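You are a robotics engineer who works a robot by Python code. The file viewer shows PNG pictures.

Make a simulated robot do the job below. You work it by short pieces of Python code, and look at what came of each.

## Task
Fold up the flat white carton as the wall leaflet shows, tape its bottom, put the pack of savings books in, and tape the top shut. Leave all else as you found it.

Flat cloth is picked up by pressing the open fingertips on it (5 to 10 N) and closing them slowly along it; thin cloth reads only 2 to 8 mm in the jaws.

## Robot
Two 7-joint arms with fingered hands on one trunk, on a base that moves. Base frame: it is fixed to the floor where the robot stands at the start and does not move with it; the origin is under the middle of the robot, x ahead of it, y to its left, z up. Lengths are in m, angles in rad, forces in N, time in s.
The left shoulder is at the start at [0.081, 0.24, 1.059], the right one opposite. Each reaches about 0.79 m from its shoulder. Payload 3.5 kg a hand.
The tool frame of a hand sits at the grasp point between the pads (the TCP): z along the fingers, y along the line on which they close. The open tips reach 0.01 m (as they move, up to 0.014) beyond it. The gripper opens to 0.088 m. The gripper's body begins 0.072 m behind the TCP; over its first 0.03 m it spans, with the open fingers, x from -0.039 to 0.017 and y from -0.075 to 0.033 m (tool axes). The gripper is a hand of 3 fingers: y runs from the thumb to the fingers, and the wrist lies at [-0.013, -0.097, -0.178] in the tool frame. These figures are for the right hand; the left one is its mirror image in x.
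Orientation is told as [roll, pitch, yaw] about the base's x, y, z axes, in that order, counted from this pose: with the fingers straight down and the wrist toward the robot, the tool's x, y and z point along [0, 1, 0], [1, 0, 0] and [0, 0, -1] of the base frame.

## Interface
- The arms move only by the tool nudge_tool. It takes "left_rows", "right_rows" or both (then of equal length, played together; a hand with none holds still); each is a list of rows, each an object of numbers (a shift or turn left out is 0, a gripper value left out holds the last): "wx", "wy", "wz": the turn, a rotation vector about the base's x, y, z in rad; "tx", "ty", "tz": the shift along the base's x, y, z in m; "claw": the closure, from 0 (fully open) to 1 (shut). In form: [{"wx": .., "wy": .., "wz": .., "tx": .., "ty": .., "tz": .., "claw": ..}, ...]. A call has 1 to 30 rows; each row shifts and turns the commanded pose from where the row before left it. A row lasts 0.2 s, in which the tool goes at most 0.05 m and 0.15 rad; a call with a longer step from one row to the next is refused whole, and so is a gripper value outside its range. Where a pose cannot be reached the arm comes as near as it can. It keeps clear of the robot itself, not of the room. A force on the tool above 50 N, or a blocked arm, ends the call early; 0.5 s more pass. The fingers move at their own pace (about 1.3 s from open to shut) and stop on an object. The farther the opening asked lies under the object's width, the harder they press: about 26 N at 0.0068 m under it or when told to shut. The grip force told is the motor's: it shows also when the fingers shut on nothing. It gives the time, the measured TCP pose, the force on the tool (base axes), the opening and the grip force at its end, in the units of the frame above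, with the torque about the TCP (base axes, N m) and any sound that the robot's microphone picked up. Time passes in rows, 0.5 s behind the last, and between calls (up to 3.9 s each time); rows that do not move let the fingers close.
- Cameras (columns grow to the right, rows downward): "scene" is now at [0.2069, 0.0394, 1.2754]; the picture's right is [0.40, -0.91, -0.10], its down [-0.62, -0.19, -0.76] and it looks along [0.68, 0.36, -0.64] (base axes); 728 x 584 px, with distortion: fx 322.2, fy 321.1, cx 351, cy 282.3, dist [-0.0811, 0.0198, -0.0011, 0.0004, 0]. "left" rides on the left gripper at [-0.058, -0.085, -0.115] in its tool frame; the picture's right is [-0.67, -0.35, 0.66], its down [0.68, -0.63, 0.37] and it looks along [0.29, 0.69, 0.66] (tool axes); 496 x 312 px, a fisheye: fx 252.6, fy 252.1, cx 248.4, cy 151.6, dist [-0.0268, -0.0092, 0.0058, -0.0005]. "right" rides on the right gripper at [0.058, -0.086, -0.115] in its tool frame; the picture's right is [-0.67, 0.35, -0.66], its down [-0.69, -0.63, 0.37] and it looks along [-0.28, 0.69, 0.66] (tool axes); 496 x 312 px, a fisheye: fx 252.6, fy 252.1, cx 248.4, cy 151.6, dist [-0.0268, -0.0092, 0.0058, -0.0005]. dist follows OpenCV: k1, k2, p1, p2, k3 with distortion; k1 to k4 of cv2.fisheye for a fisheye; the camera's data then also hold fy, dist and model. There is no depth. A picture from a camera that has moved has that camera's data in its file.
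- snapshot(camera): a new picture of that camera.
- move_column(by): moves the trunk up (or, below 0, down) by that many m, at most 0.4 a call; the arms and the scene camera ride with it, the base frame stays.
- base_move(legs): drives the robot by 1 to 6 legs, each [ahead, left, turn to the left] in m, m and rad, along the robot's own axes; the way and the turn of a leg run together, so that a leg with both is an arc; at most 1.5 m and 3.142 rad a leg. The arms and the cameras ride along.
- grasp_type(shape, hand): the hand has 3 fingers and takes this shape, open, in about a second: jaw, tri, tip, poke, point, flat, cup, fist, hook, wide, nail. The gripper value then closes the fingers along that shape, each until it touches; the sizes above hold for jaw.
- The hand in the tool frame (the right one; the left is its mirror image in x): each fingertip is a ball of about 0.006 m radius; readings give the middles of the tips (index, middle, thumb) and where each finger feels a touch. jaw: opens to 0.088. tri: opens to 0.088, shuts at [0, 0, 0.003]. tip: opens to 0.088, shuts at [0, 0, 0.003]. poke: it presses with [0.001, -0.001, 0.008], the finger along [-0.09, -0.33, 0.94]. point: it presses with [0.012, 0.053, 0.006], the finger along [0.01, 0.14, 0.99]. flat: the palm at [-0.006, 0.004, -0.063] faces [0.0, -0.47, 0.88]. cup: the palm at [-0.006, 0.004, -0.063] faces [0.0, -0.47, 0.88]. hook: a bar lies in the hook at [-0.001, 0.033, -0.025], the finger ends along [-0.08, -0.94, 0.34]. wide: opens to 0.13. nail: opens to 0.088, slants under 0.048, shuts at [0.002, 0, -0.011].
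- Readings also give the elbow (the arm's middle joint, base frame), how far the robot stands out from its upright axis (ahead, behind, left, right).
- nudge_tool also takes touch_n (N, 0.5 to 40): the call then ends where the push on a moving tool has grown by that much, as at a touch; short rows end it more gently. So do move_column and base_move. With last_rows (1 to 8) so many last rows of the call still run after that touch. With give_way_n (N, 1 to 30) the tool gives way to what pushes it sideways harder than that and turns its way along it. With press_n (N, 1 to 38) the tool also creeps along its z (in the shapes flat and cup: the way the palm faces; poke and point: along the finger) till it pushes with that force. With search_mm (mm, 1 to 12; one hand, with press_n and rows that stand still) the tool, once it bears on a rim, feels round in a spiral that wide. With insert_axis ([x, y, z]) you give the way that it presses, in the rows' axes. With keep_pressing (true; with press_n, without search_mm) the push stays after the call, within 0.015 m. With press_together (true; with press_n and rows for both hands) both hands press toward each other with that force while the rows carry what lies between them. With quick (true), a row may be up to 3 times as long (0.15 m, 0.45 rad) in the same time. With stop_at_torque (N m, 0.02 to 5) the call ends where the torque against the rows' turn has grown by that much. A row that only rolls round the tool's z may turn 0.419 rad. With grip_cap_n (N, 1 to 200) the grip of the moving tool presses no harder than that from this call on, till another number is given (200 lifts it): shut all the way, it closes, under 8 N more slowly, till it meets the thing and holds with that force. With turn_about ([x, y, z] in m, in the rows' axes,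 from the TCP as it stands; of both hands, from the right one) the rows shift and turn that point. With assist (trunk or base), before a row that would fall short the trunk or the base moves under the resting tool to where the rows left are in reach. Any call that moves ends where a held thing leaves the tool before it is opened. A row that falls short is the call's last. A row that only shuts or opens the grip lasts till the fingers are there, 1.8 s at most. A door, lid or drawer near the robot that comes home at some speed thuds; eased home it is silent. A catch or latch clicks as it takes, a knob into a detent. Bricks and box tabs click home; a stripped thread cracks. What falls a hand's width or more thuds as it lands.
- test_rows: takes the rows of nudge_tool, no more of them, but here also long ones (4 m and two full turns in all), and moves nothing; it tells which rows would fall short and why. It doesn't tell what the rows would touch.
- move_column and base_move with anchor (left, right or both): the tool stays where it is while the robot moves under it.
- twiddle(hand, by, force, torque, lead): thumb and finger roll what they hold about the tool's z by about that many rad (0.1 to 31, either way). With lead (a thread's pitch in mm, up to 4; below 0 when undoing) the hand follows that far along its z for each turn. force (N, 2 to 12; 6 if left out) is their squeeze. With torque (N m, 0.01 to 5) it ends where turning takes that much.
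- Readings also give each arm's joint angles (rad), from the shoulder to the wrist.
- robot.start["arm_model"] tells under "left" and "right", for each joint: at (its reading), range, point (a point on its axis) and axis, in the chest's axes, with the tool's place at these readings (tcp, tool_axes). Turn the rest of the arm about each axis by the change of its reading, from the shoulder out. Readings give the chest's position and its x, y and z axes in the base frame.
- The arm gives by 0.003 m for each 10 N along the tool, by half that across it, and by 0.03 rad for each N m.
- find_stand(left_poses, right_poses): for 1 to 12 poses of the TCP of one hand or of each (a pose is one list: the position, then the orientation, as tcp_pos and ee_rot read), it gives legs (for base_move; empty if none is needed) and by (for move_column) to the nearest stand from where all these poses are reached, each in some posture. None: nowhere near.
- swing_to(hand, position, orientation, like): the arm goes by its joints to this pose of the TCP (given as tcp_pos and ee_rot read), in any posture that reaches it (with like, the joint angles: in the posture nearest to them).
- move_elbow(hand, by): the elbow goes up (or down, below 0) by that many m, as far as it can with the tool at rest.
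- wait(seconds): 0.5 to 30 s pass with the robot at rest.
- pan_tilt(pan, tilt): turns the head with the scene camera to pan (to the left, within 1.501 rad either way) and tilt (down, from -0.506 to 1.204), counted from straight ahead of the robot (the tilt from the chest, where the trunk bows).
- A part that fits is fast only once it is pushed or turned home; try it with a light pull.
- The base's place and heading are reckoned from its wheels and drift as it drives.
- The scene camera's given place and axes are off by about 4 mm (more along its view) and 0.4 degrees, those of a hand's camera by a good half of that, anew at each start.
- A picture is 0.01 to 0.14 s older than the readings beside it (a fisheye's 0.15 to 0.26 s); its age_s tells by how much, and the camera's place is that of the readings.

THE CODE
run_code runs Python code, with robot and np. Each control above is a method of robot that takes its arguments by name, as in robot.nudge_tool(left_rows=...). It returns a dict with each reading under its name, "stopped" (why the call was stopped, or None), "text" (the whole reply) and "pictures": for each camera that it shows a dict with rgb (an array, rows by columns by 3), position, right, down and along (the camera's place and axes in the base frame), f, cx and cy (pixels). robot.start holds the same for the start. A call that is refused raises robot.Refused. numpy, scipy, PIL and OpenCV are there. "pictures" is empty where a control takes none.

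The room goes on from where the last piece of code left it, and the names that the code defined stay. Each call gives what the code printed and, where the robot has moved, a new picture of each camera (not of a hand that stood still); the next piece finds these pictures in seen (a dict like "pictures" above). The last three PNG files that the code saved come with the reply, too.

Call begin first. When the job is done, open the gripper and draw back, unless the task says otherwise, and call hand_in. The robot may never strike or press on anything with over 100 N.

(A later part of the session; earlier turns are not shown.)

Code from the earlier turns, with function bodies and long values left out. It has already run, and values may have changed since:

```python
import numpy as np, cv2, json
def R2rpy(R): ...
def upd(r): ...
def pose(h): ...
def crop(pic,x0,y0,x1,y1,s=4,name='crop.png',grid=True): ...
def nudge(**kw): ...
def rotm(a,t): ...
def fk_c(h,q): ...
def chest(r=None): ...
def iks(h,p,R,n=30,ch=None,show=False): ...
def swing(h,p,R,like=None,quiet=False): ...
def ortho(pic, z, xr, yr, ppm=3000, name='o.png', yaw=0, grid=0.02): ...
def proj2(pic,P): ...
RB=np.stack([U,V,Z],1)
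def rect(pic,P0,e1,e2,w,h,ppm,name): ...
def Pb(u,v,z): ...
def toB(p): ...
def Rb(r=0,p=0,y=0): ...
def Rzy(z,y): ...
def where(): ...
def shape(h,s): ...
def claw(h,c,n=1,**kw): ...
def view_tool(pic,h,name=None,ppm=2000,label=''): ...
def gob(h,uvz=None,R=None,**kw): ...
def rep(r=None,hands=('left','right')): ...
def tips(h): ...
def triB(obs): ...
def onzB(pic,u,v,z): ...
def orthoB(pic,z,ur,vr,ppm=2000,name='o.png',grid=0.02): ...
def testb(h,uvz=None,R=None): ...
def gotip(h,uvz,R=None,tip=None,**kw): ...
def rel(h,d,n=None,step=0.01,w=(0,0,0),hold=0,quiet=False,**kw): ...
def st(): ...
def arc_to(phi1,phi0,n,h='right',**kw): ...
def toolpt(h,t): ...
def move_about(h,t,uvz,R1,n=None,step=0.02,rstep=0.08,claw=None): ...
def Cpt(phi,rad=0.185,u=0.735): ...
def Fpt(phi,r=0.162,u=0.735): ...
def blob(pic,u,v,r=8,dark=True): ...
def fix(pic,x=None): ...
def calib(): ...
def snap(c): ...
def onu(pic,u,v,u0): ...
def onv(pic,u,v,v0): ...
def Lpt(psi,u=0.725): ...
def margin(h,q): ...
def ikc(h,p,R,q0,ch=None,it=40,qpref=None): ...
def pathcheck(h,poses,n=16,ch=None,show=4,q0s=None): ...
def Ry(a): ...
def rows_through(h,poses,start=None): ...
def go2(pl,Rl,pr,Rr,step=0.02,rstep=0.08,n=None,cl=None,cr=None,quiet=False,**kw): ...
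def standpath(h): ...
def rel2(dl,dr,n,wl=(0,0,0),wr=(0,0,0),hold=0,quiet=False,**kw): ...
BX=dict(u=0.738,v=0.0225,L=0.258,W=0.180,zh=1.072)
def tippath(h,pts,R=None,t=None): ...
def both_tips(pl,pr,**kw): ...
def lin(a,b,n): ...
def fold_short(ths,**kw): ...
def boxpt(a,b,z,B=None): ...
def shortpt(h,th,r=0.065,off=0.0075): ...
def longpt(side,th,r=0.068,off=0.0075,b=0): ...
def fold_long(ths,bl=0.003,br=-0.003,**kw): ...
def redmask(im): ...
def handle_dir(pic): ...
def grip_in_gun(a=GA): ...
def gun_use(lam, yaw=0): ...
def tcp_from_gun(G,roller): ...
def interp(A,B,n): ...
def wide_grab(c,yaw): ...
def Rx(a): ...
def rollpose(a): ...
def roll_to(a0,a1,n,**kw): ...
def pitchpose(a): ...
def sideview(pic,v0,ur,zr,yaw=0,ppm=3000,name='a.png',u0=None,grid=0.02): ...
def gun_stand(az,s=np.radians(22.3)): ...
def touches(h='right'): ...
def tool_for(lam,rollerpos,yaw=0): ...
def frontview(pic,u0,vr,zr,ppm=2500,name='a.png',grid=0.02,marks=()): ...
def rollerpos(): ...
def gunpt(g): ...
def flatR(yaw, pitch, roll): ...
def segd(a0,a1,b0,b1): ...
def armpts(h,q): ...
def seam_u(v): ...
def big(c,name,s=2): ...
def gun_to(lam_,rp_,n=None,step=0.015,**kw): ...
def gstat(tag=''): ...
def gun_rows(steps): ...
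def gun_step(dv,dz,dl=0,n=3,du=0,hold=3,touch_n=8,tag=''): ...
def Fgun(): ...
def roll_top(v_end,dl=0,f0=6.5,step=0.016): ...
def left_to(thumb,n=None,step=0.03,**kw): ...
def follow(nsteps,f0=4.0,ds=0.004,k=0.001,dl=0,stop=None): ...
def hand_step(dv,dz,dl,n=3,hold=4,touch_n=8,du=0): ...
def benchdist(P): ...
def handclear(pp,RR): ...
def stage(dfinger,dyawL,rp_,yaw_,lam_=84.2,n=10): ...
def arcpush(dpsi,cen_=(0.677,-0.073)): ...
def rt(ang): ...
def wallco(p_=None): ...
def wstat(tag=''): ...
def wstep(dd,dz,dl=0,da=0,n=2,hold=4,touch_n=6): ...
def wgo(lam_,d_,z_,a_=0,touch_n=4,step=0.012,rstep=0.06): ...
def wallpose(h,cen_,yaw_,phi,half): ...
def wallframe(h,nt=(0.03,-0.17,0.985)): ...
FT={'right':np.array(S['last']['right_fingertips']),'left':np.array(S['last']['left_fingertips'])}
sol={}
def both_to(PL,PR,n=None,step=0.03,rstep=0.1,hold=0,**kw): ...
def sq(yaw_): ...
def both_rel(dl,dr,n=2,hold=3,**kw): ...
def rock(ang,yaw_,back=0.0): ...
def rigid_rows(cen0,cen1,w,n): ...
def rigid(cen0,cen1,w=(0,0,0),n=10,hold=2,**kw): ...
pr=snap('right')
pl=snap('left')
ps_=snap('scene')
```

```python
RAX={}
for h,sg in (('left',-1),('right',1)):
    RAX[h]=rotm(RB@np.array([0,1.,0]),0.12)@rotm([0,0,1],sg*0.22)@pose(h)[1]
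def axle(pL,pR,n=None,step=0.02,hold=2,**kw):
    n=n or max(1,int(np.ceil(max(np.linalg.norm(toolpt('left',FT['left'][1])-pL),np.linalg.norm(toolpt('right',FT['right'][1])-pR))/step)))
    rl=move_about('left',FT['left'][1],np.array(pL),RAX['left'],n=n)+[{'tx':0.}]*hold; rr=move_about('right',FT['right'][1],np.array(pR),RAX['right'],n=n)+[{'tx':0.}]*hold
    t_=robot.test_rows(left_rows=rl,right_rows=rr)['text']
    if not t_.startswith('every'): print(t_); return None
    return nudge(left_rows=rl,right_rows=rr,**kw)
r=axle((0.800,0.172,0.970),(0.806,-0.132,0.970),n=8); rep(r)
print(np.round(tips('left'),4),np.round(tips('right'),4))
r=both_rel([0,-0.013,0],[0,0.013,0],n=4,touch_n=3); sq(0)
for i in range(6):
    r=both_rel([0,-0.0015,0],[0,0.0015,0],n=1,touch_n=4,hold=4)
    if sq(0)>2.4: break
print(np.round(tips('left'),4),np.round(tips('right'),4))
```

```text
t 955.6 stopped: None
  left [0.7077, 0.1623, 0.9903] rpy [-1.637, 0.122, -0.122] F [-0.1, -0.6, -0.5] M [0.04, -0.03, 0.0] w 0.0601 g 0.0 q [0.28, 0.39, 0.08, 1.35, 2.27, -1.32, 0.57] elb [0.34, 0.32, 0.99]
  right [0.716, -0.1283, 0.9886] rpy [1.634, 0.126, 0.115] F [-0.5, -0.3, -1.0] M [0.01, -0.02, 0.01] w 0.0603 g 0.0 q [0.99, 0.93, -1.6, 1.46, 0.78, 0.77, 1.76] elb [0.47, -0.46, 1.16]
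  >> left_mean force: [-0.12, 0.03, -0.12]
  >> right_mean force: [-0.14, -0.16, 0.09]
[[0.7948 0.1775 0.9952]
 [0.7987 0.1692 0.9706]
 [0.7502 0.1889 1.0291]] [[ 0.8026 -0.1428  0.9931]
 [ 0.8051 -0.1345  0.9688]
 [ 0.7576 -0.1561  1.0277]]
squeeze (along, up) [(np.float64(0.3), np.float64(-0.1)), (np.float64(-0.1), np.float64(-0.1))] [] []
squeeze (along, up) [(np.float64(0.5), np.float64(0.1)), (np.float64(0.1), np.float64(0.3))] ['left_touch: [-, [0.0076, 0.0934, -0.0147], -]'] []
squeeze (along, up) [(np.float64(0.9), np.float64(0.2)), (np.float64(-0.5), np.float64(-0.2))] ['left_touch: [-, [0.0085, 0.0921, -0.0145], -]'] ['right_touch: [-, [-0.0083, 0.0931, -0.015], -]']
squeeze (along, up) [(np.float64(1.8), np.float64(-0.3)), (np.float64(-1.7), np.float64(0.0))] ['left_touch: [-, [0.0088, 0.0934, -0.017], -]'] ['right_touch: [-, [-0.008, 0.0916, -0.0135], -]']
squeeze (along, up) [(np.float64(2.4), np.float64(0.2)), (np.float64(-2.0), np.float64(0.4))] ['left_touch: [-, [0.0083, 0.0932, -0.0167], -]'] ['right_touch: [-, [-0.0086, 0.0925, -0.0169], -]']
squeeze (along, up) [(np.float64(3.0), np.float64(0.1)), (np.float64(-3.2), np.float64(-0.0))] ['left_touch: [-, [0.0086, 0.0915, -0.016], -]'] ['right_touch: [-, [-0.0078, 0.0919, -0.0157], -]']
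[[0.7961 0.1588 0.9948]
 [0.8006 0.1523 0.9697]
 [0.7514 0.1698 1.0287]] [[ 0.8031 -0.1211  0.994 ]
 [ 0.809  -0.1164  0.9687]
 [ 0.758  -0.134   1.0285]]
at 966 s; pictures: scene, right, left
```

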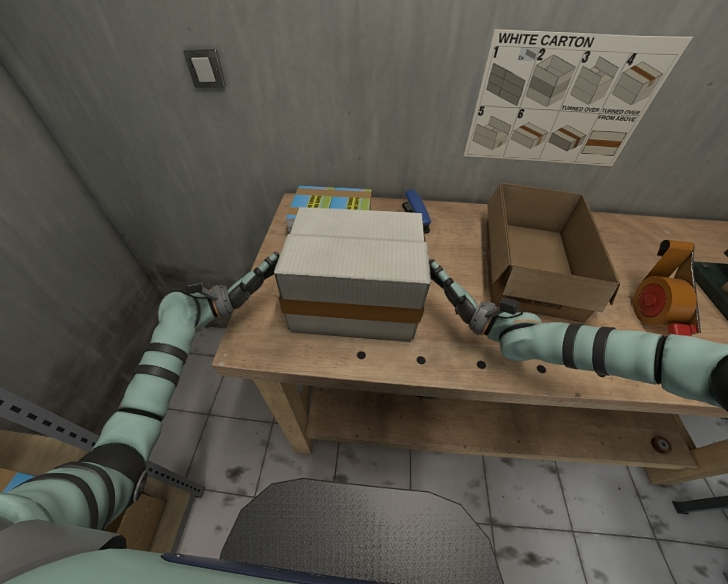

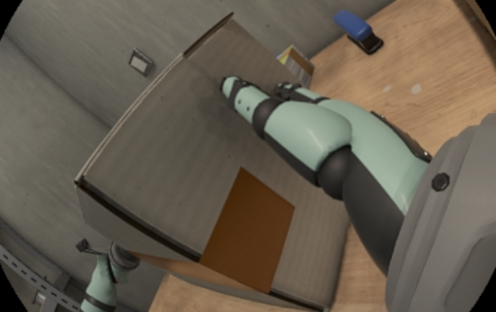

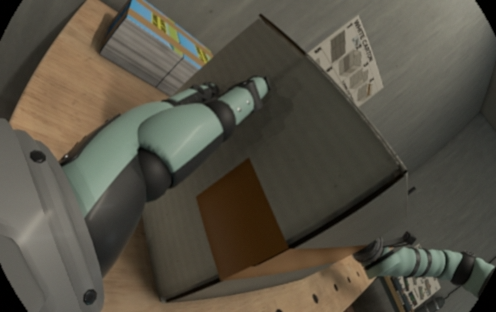

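```python
def arc_rows(e0,e1,rad,n):
    rows_=[]; es=np.radians(np.linspace(e0,e1,n+1))
    for a_,b_ in zip(es[:-1],es[1:]):
        d_=RB@np.array([rad*(np.cos(b_)-np.cos(a_)),0,rad*(np.sin(b_)-np.sin(a_))]); rows_.append(dict(tx=float(d_[0]),ty=float(d_[1]),tz=float(d_[2])))
    return rows_
rw=arc_rows(34.7,66,0.159,12)+[{'tx':0.}]*3
r=nudge(left_rows=rw,right_rows=rw,touch_n=5); sq(0); print(r['stopped']); print(np.round(tips('left')[1],4),np.round(tips('right')[1],4))
```

```text
squeeze (along, up) [(np.float64(3.3), np.float64(-0.5)), (np.float64(-3.1), np.float64(0.3))] ['left_touch: [-, [0.0084, 0.0918, -0.0161], -]'] ['right_touch: [-, [-0.0081, 0.0913, -0.0163], -]']
None
[0.7334 0.1532 1.0263] [ 0.7434 -0.1162  1.0239]
at 970 s; pictures: scene, right, left
```

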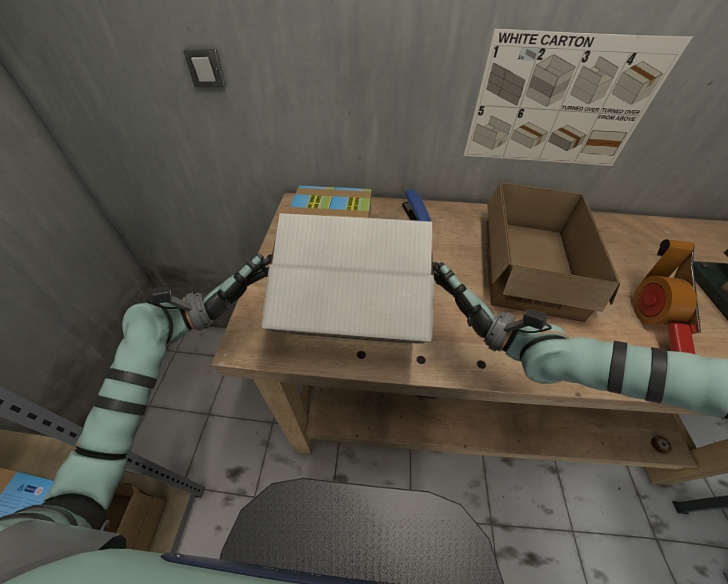

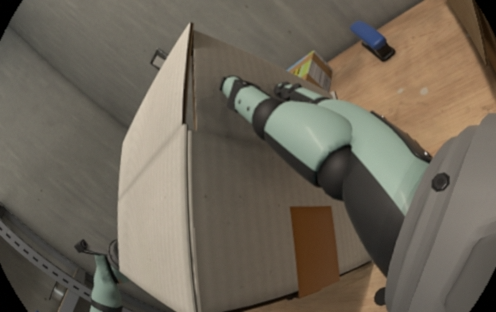

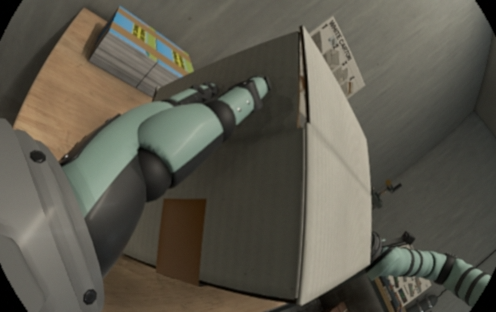

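```python
rw=arc_rows(66,82,0.159,8)+[{'tz':0.002}]*5+[{'tx':0.}]*5
r=nudge(left_rows=rw,right_rows=rw,touch_n=5); sq(0); print(r['stopped'],[l for l in r['text'].split('\n') if 'heard' in l]); print(np.round(tips('left')[1],4),np.round(tips('right')[1],4))
```

```text
squeeze (along, up) [(np.float64(1.8), np.float64(-0.6)), (np.float64(-1.7), np.float64(-0.9))] ['left_touch: [-, [0.008, 0.0919, -0.015], -]'] ['right_touch: [-, [-0.0073, 0.0936, -0.0168], -]']
None []
[0.6919 0.1504 1.048 ] [ 0.7007 -0.1171  1.0473]
at 974 s; pictures: scene, right, left
```

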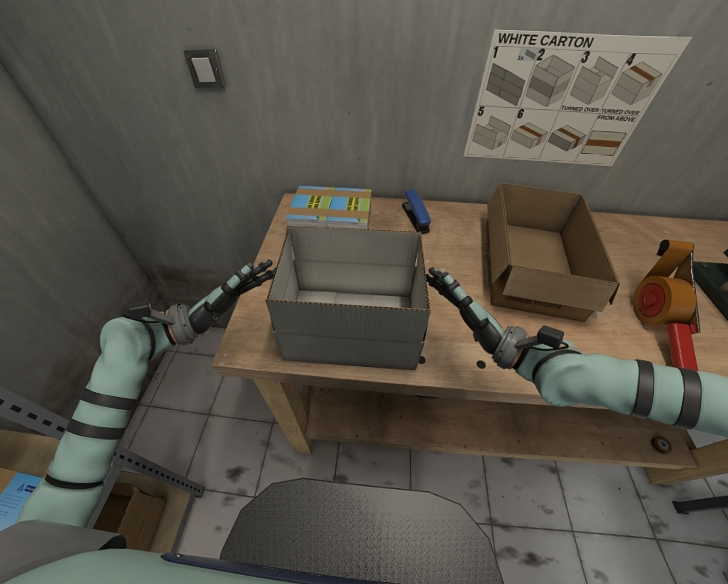

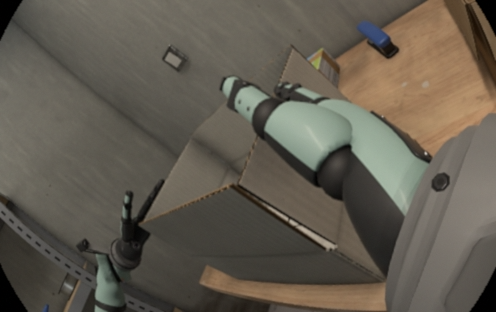

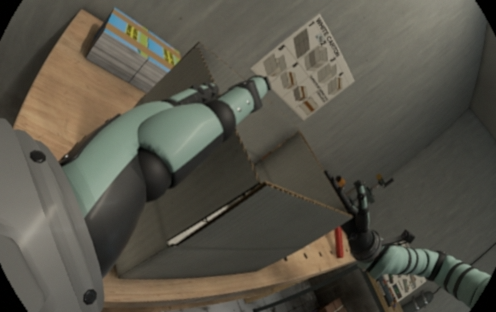

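```python
r=both_rel([-0.012,0.04,-0.005],[-0.019,0.042,-0.005],n=6,hold=1); sq(0)
for i in range(12):
    r=both_rel([0,0,-0.005],[0,0,-0.005],n=2,hold=3,touch_n=3); sq(0)
    fz=(toB(r['left_mean force'])[2]+toB(r['right_mean force'])[2]) if 'left_mean force' in r else 1
    if fz>-0.1: break
print(np.round(tips('left')[1],4),np.round(tips('right')[1],4))
```

```text
squeeze (along, up) [(np.float64(0.0), np.float64(-0.1)), (np.float64(-1.0), np.float64(0.8))] ['left_touch: [-, [0.0079, 0.093, -0.0154], -]'] ['right_touch: [-, [-0.0081, 0.0926, -0.0173], -]']
squeeze (along, up) [(np.float64(1.5), np.float64(1.3)), (np.float64(-2.1), np.float64(1.3))] ['left_touch: [-, [0.0087, 0.0913, -0.0136], -]'] ['right_touch: [-, [-0.0084, 0.0926, -0.0153], -]']
[0.6798 0.19   1.0372] [ 0.6809 -0.0759  1.0378]
at 978 s; pictures: scene, right, left
```

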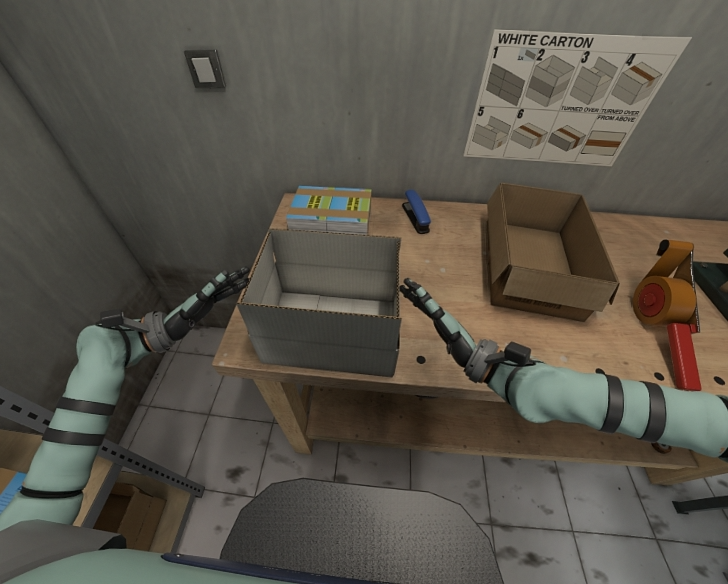

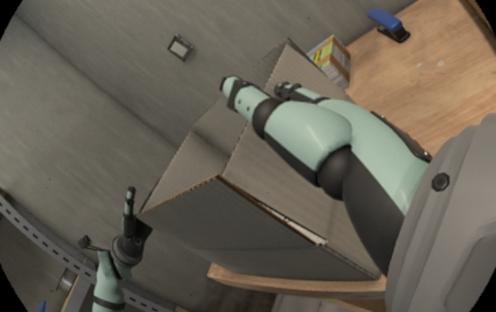

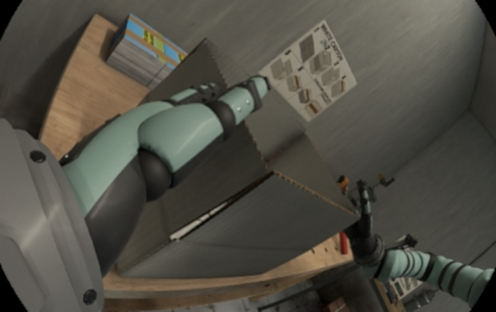

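```python
r=both_rel([0,0.025,0],[0,-0.025,0],n=5,hold=0)
r=both_rel([0,0,0.085],[0,0,0.085],n=4,hold=0)
ps_=snap('scene'); orthoB(ps_,1.071,(0.55,0.82),(-0.14,0.24),2400,'a.png'); orthoB(ps_,0.94,(0.92,1.18),(-0.06,0.28),2400,'b.png')
RAX={'left':Rb(0,0.4,0),'right':Rb(0,0.4,0)}
r=axle((0.68,0.165,1.115),(0.68,-0.05,1.115),n=20,hold=0); rep(r)
```

```text
t 986.3 stopped: None
  left [0.588, 0.1579, 1.1343] rpy [0.005, 0.401, 0.001] F [0.5, 0.0, -0.8] M [0.02, -0.01, -0.01] w 0.0599 g 0.0 q [1.24, 1.2, -0.84, 2.2, 2.2, -2.09, 1.96] elb [0.46, 0.43, 1.27]
  right [0.591, -0.0431, 1.1348] rpy [0.002, 0.404, 0.005] F [0.3, -0.4, 0.1] M [-0.01, 0.01, -0.01] w 0.0601 g 0.0 q [2.51, 0.56, -2.22, 1.93, 2.42, -0.84, 1.54] elb [0.45, -0.25, 1.52]
at 986 s; pictures: scene, right, left, a.png, b.png
```

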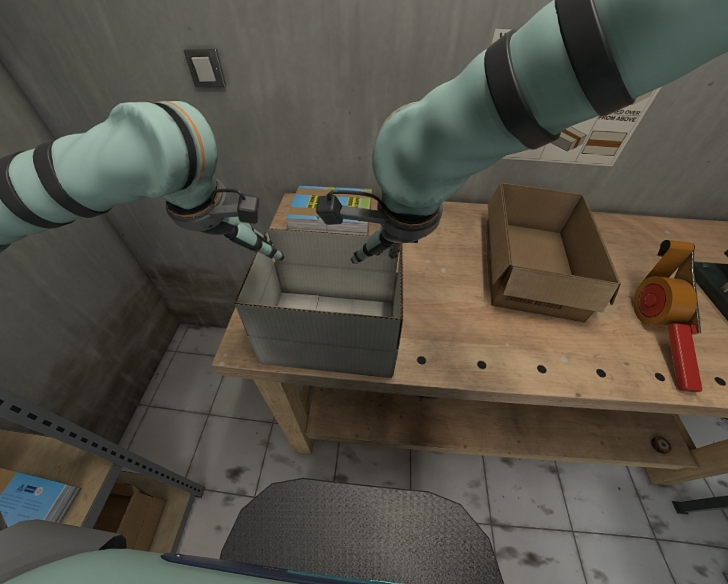

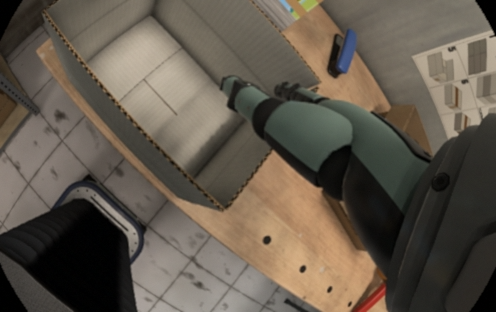

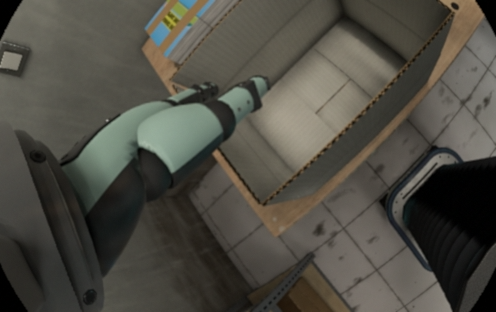

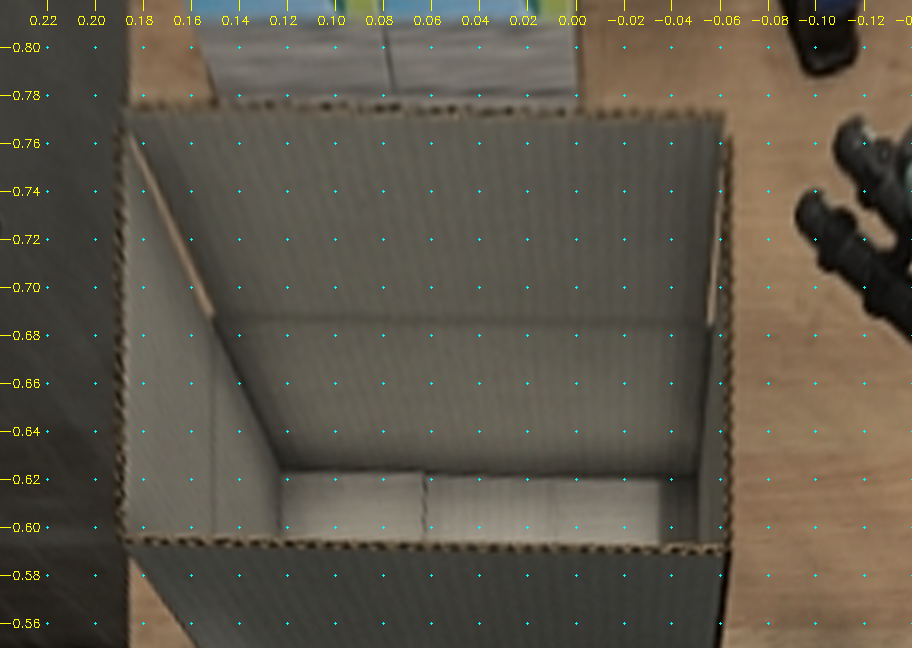

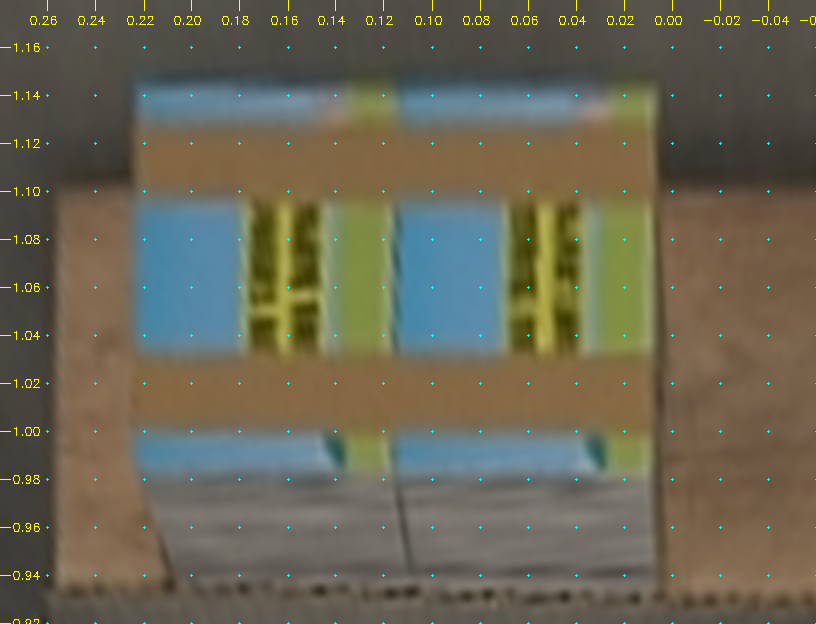

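```python
BX.update(u=0.683,v=0.061,yaw=-0.015,zh=0.982)
def outpt(sg,th,r_=0.068,off=0.008):
    th=np.radians(th); return boxpt(0,sg*(0.127+r_*np.sin(th)-off*np.cos(th)),0.982+r_*np.cos(th)+off*np.sin(th))
r=axle(boxpt(0,0.108,1.05),boxpt(0,-0.108,1.05),step=0.015,hold=1,touch_n=3); print(r['stopped'])
for th_i in (5,20,35):
    r=axle(outpt(1,th_i),outpt(-1,th_i),step=0.005,hold=2,touch_n=7); sq(0); print(r['stopped'])
```

```text
None
squeeze (along, up) [(np.float64(-0.6), np.float64(-0.0)), (np.float64(0.3), np.float64(0.1))] ['left_touch: [-, [0.0139, 0.0754, -0.029], -]'] []
None
squeeze (along, up) [(np.float64(-2.4), np.float64(1.7)), (np.float64(2.3), np.float64(0.9))] ['left_touch: [-, [0.0107, 0.0937, -0.0202], -]'] ['right_touch: [-, [-0.011, 0.0925, -0.0177], -]']
None
squeeze (along, up) [(np.float64(-2.9), np.float64(3.2)), (np.float64(4.2), np.float64(0.8))] ['left_touch: [-, [0.0114, 0.094, -0.018], -]'] ['right_touch: [-, [-0.0113, 0.0963, -0.0205], -]']
None
at 995 s; pictures: scene, right, left
```

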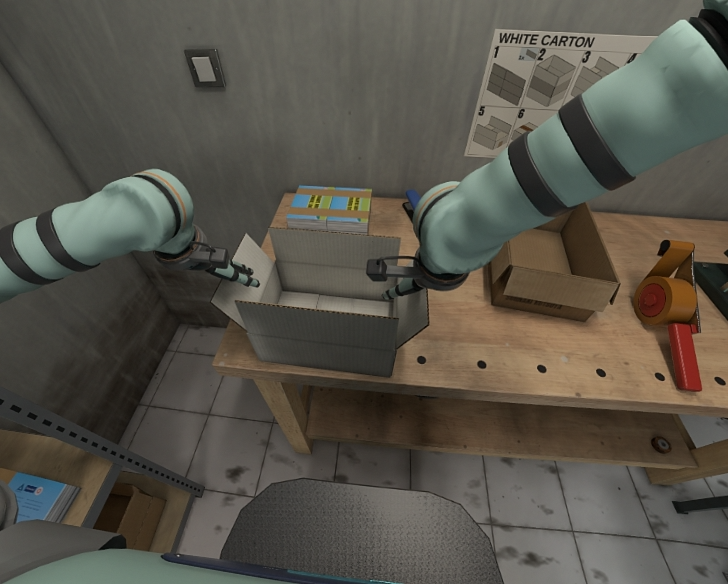

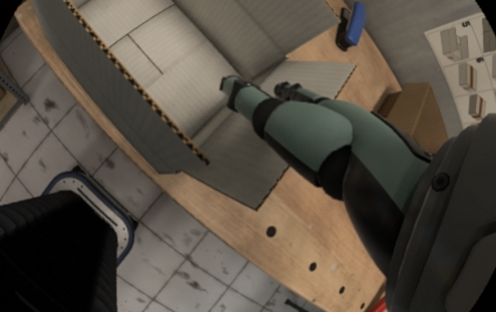

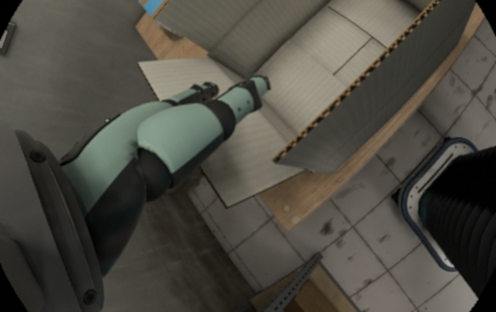

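```python
for th_i in (52,70):
    r=axle(outpt(1,th_i),outpt(-1,th_i),step=0.005,hold=2,touch_n=7); sq(0); print(r['stopped'])
r=axle(outpt(1,45),outpt(-1,45),step=0.01,hold=0); r=axle(outpt(1,20),outpt(-1,20),step=0.01,hold=0)
r=axle(boxpt(0,0.15,1.13),boxpt(0,-0.17,1.13),step=0.02,hold=0); rep(r)
ps_=snap('scene'); frontview(ps_,0.597,(-0.18,0.30),(0.87,1.11),2000,'a.png')
```

```text
squeeze (along, up) [(np.float64(-1.8), np.float64(4.3)), (np.float64(2.1), np.float64(3.2))] ['left_touch: [-, [0.0121, 0.0943, -0.018], -]'] ['right_touch: [-, [-0.0118, 0.095, -0.0179], -]']
None
squeeze (along, up) [(np.float64(-1.3), np.float64(3.5)), (np.float64(0.9), np.float64(3.6))] ['left_touch: [-, [0.0101, 0.0942, -0.0167], -]'] ['right_touch: [-, [-0.0104, 0.0948, -0.0179], -]']
None
t 1003.3 stopped: None
  left [0.5918, 0.2037, 1.1507] rpy [-0.002, 0.403, -0.007] F [1.3, 0.1, 0.4] M [-0.0, -0.01, 0.03] w 0.0603 g 0.1 q [1.16, 1.32, -0.73, 2.17, 2.26, -2.08, 1.79] elb [0.42, 0.45, 1.28]
  right [0.5891, -0.1007, 1.1493] rpy [0.004, 0.395, 0.003] F [0.1, -0.3, -0.2] M [0.02, -0.0, -0.01] w 0.0599 g 0.1 q [2.41, 0.84, -2.11, 2.06, 2.25, -1.03, 1.65] elb [0.45, -0.33, 1.5]
at 1003 s; pictures: scene, right, left, a.png
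```

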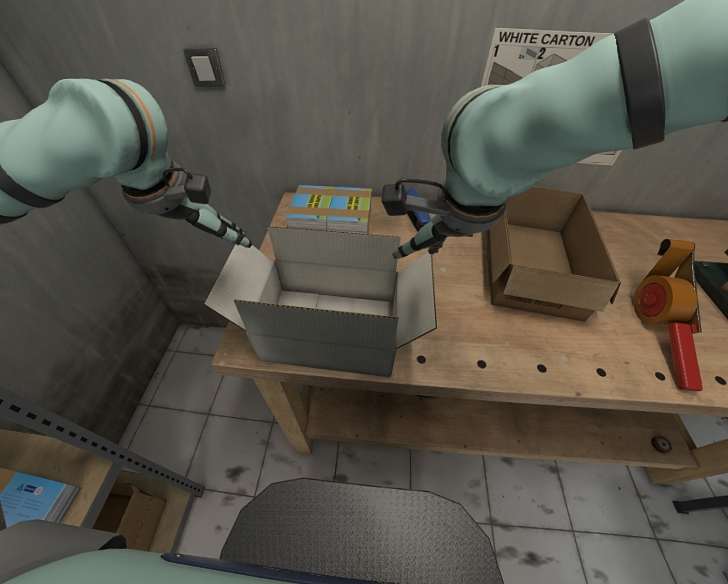

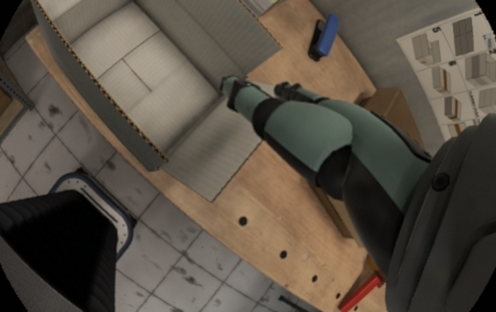

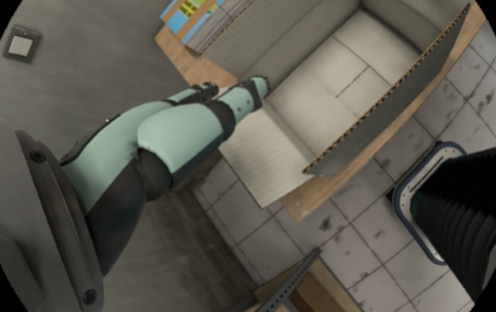

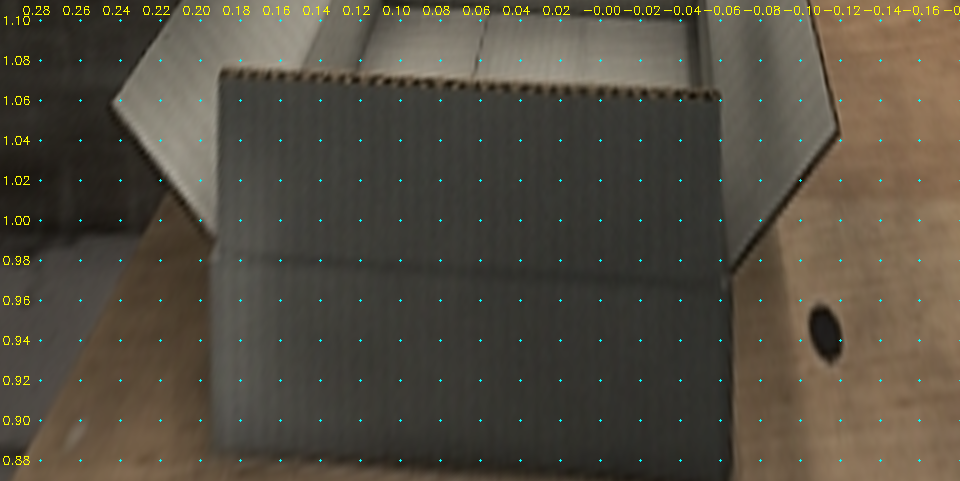

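```python
def sidepose(h,tip,phi,nt=(0.06,-0.1,0.99),yaw_=0,tp=None):
    """pose with the middle fingertip's centre at tip, pad toward the pack's end, fingers phi below forward"""
    Mt,_=wallframe(h,nt); Y=rotm([0,0,1],yaw_); sg=1 if h=='right' else -1
    nw=Y@np.array([0,sg,0.]); fw=Y@np.array([np.cos(phi),0,-np.sin(phi)])
    Rw=np.stack([np.cross(fw,nw),fw,nw],1)@Mt.T
    return Pb(*(np.array(tip)-Rw@(FT[h][1] if tp is None else tp))),RB@Rw
def plist(h):
    sg=1 if h=='left' else -1
    return [sidepose(h,(1.02,0.115+sg*0.14,0.99),0.5),sidepose(h,(1.04,0.115+sg*0.113,0.905),0.5),sidepose(h,(0.95,0.09+sg*0.113,0.905),0.75),sidepose(h,(0.86,0.065+sg*0.113,0.905),1.05)]
fs=robot.find_stand(left_poses=[list(map(float,np.r_[p_,R2rpy(R_)])) for p_,R_ in plist('left')],right_poses=[list(map(float,np.r_[p_,R2rpy(R_)])) for p_,R_ in plist('right')])
print(fs['text'])
for h in ('left','right'): print(h,[np.round(toB(p_+R_@np.array([0.013 if h=='left' else -0.013,-0.097,-0.178])),3).tolist() for p_,R_ in plist(h)])
c0_,C0_=chest(); print(toB(c0_)); print(robot.start['text'] if 'text' in robot.start else '')
ps_=snap('scene'); orthoB(ps_,0.25,(0.3,0.9),(-0.4,0.4),1000,'a.png')
```

```text
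legs: [[0.075, 0.075, 0.0]]
by: -0.2
left [[0.843, 0.393, 1.092], [0.863, 0.366, 1.007], [0.804, 0.341, 1.047], [0.762, 0.316, 1.084]]
right [[0.844, -0.166, 1.091], [0.864, -0.139, 1.006], [0.805, -0.164, 1.047], [0.763, -0.189, 1.083]]
[ 0.20148795 -0.03225251  1.2548    ]
t: 0.0
left_tcp_pos: [0.4084, 0.3851, 1.0822]
left_ee_rot: [-0.001, 0.001, 0.0]
left_force: [0.6, 0.1, -0.1]
left_moment: [0.0, 0.01, 0.01]
left_width: 0.0873
left_grip_force: 0.0
left_shape: jaw
left_fingertips: [[-0.0055, 0.0491, 0.0015], [0.0092, 0.0503, 0.0025], [-0.0004, -0.0497, 0.0014]]
left_joint angles: [-0.023, 1.681, 0.958, 2.101, 2.269, -1.911, 1.232]
left_elbow: [0.1108, 0.5364, 1.1082]
right_tcp_pos: [0.4921, -0.0568, 1.104]
right_ee_rot: [-0.002, 0.002, 0.0]
right_force: [0.5, 0.0, -0.2]
right_moment: [0.02, -0.04, 0.02]
right_width: 0.0875
right_grip_force: 0.1
right_shape: jaw
right_fingertips: [[0.0047, 0.0481, 0.0022], [-0.0082, 0.0502, 0.0029], [0.0001, -0.0501, 0.0013]]
right_joint angles: [2.361, 1.025, -1.424, 1.923, -2.128, 1.798, -2.278]
right_elbow: [0.321, -0.3478, 1.2625]
trunk travel left (down, up): [-0.15, 0.305]
robot x, y, heading: [-0.0002, -0.0033, 0.001]
stands out: [0.555, 0.234, 0.606, 0.406]
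chest position: [0.0457, 0.0015, 1.0668]
chest axes: [[0.9696, -0.0003, -0.2449], [0.0, 1.0, -0.0012], [0.2449, 0.0011, 0.9696]]
head pan, tilt: [0.422, 0.469]
at 1003 s; pictures: scene, a.png
```

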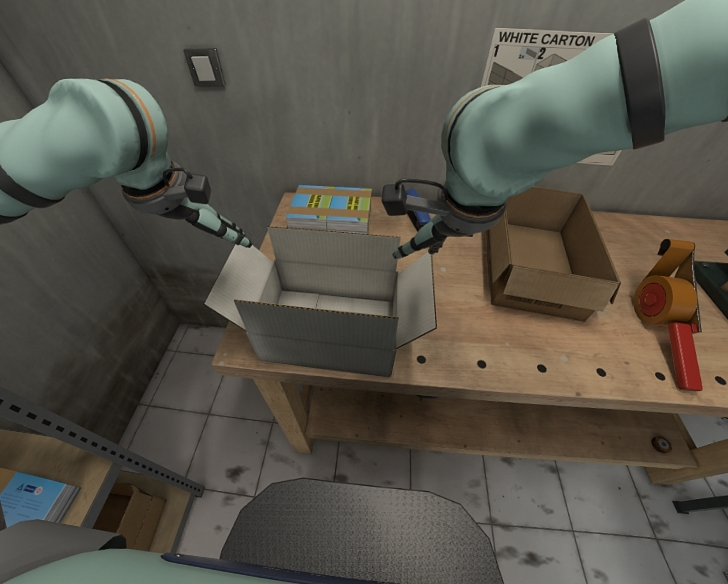

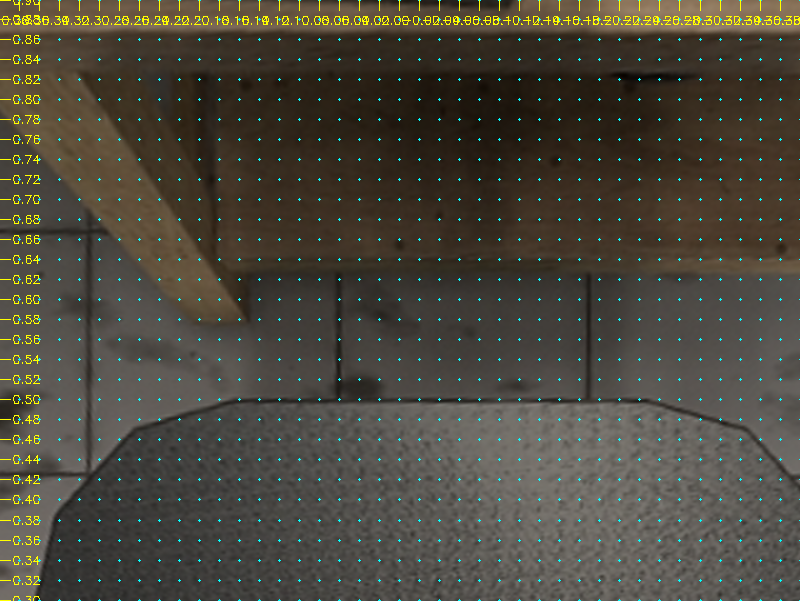

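```python
r=both_rel([0.0,0.04,0.10],[0.04,-0.10,0.10],n=5,hold=0)
r=upd(robot.base_move(legs=[[0.072,0.015,0]])); r=upd(robot.move_column(by=-0.09)); where(); print(toB(chest()[0]),chest()[1])
def boxedges():
    P=[]
    for sg in (1,-1):
        for t_ in np.linspace(0,1,5):
            for a_ in np.linspace(-0.088,0.088,7): P.append(boxpt(a_,sg*(0.128+0.054*t_),0.982+0.071*t_))
        for b_ in np.linspace(-0.127,0.127,9): P.append(boxpt(sg*0.089,b_,1.071))
    return np.array(P)
def armclear(h,q,P):
    a_=armpts(h,q); s_=np.linspace(0,1,20)[:,None]; A_=np.r_[a_['el']+(a_['wr']-a_['el'])*s_, a_['wr']+(a_['palm']-a_['wr'])*s_]
    return np.linalg.norm(A_[:,None]-P[None],axis=2).min()
def plist(h):
    sg=1 if h=='left' else -1
    return [sidepose(h,(0.95,0.115+sg*0.15,1.05),0.45),sidepose(h,(1.0,0.115+sg*0.14,0.97),0.45),sidepose(h,(1.012,0.115+sg*0.113,0.905),0.45),sidepose(h,(0.92,0.09+sg*0.113,0.905),0.8),sidepose(h,(0.825,0.062+sg*0.113,0.905),1.2)]
PE=boxedges()
for h in ('left','right'):
    sol[h]=pathcheck(h,plist(h),n=16,show=3)
    for k,m,qs in sol[h][:3]: print('   clear',[round(armclear(h,q,PE),3) for q in qs])
```

```text
robot uv [ 0.285 -0.018] hd -0.001 trunk [-0.239, 0.215]
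  left [0.6624, 0.2594, 1.1599] rpy [-0.004, 0.406, -0.006] F [-0.4, -0.5, -0.5] w 0.0603 g 0.1 q [1.71, 1.62, -1.01, 2.09, 2.58, -2.06, 1.61] elb [0.47, 0.48, 1.28]
  right [0.6987, -0.1861, 1.1613] rpy [0.004, 0.4, 0.003] F [-0.5, -0.6, 0.9] w 0.0599 g 0.1 q [2.35, 1.29, -1.76, 1.98, 2.48, -1.66, 1.58] elb [0.51, -0.44, 1.36]
[ 0.29743159 -0.01843879  1.1636    ] [[ 9.850e-01 -1.205e-01  1.236e-01]
 [ 1.195e-01  9.927e-01  1.540e-02]
 [-1.245e-01 -4.000e-04  9.922e-01]]
left 5 / 5 m 0.31 [0.68, 0.88, 0.0, 1.55, -1.83, 1.28, -2.31] -> [0.69, 0.97, -0.38, 1.73, -1.84, 1.42, -1.66] elb [0.51 0.43 1.02] [0.51 0.44 1.03]
left 5 / 5 m 0.30 [0.75, 1.19, -0.4, 1.55, -1.3, 0.89, -2.31] -> [0.86, 1.19, -0.74, 1.74, -1.48, 1.09, -1.63] elb [0.49 0.47 1.09] [0.51 0.47 1.1 ]
left 5 / 5 m 0.21 [0.96, 1.38, -0.81, 1.56, -0.83, 0.68, -2.49] -> [1.12, 1.31, -1.14, 1.75, -1.16, 0.87, -1.7] elb [0.49 0.48 1.15] [0.52 0.47 1.15]
   clear [np.float64(0.122), np.float64(0.134), np.float64(0.137), np.float64(0.072), np.float64(0.015)]
   clear [np.float64(0.121), np.float64(0.133), np.float64(0.14), np.float64(0.072), np.float64(0.015)]
   clear [np.float64(0.122), np.float64(0.134), np.float64(0.14), np.float64(0.072), np.float64(0.015)]
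right 5 / 5 m 0.56 [1.29, 0.89, -1.05, 1.73, 1.16, -0.52, 2.44] -> [1.48, 1.0, -1.49, 1.79, 2.02, -0.54, 2.35] elb [ 0.61 -0.41  1.13] [ 0.61 -0.42  1.18]
right 5 / 5 m 0.56 [1.45, 0.95, -1.27, 1.74, -2.31, 0.37, -0.7] -> [1.5, 1.0, -1.52, 1.79, -1.36, 0.51, -1.07] elb [ 0.61 -0.41  1.17] [ 0.61 -0.42  1.18]
right 5 / 5 m 0.55 [1.84, 0.96, -1.82, 1.74, -0.21, -0.2, -2.22] -> [1.87, 0.93, -2.02, 1.78, -0.32, 0.24, -1.78] elb [ 0.61 -0.39  1.26] [ 0.62 -0.38  1.26]
   clear [np.float64(0.086), np.float64(0.068), np.float64(0.068), np.float64(0.037), np.float64(0.018)]
   clear [np.float64(0.086), np.float64(0.068), np.float64(0.069), np.float64(0.037), np.float64(0.018)]
   clear [np.float64(0.086), np.float64(0.068), np.float64(0.069), np.float64(0.037), np.float64(0.018)]
at 1009 s; pictures: scene, right, left
```

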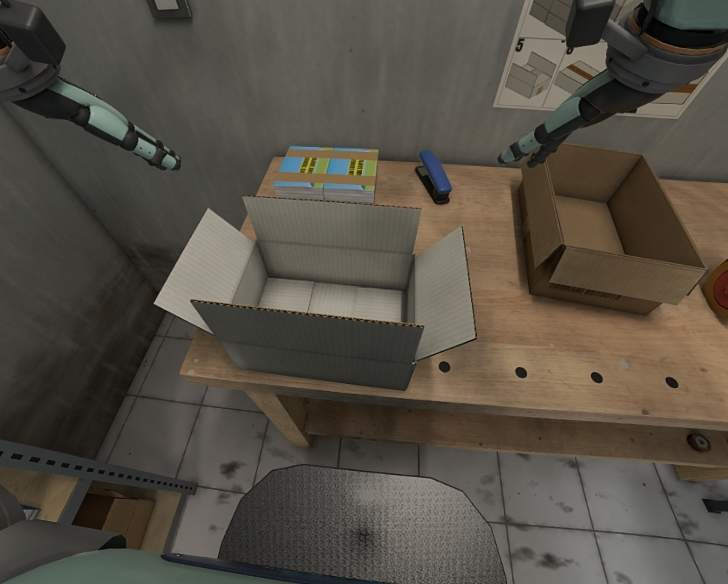

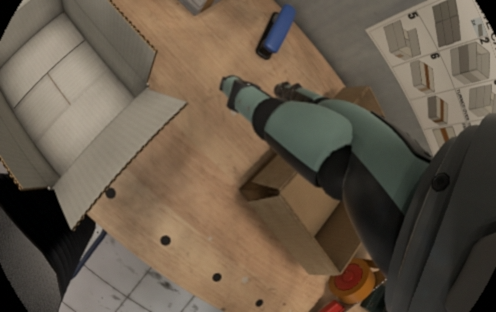

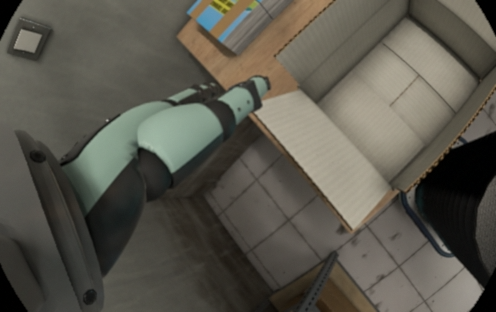

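```python
r=both_to(sidepose('left',(0.93,0.27,1.13),0.7),sidepose('right',(0.93,-0.04,1.13),0.7),step=0.03)
r=both_to(sidepose('left',(0.97,0.265,0.99),0.6),sidepose('right',(0.97,-0.035,0.99),0.6),step=0.025,touch_n=5)
pl=big('left','a.png'); pr=big('right','b.png'); ps_=snap('scene'); crop(ps_,255,130,405,220,7,'c.png')
```

```text
t 1012.2 stopped: None
  left [0.8666, 0.2404, 1.191] rpy [-1.42, 0.697, 0.135] F [-0.1, -0.9, -0.6] M [-0.02, 0.01, 0.01] w 0.0603 g 0.1 q [1.3, 1.46, -0.91, 1.5, 2.67, -1.06, 1.57] elb [0.5, 0.48, 1.21]
  right [0.8691, -0.0099, 1.1878] rpy [1.418, 0.699, -0.136] F [0.3, 0.4, -0.4] M [-0.02, -0.04, -0.01] w 0.0599 g 0.1 q [2.03, 1.04, -1.74, 1.68, 2.19, -0.35, 2.07] elb [0.59, -0.39, 1.31]
t 1019.3 stopped: None
  left [0.9022, 0.2351, 1.0445] rpy [-1.443, 0.598, 0.119] F [0.3, 0.4, 0.1] M [0.01, 0.03, 0.02] w 0.0603 g 0.1 q [0.96, 1.21, -0.76, 1.37, 2.52, -0.88, 1.19] elb [0.52, 0.46, 1.11]
  right [0.9025, -0.0087, 1.0472] rpy [1.447, 0.601, -0.124] F [0.2, 0.5, 0.7] M [0.01, -0.02, 0.02] w 0.0599 g 0.1 q [1.81, 0.87, -1.88, 1.57, 1.91, 0.07, 1.93] elb [0.63, -0.37, 1.24]
at 1019 s; pictures: scene, right, left, a.png, b.png, c.png
```

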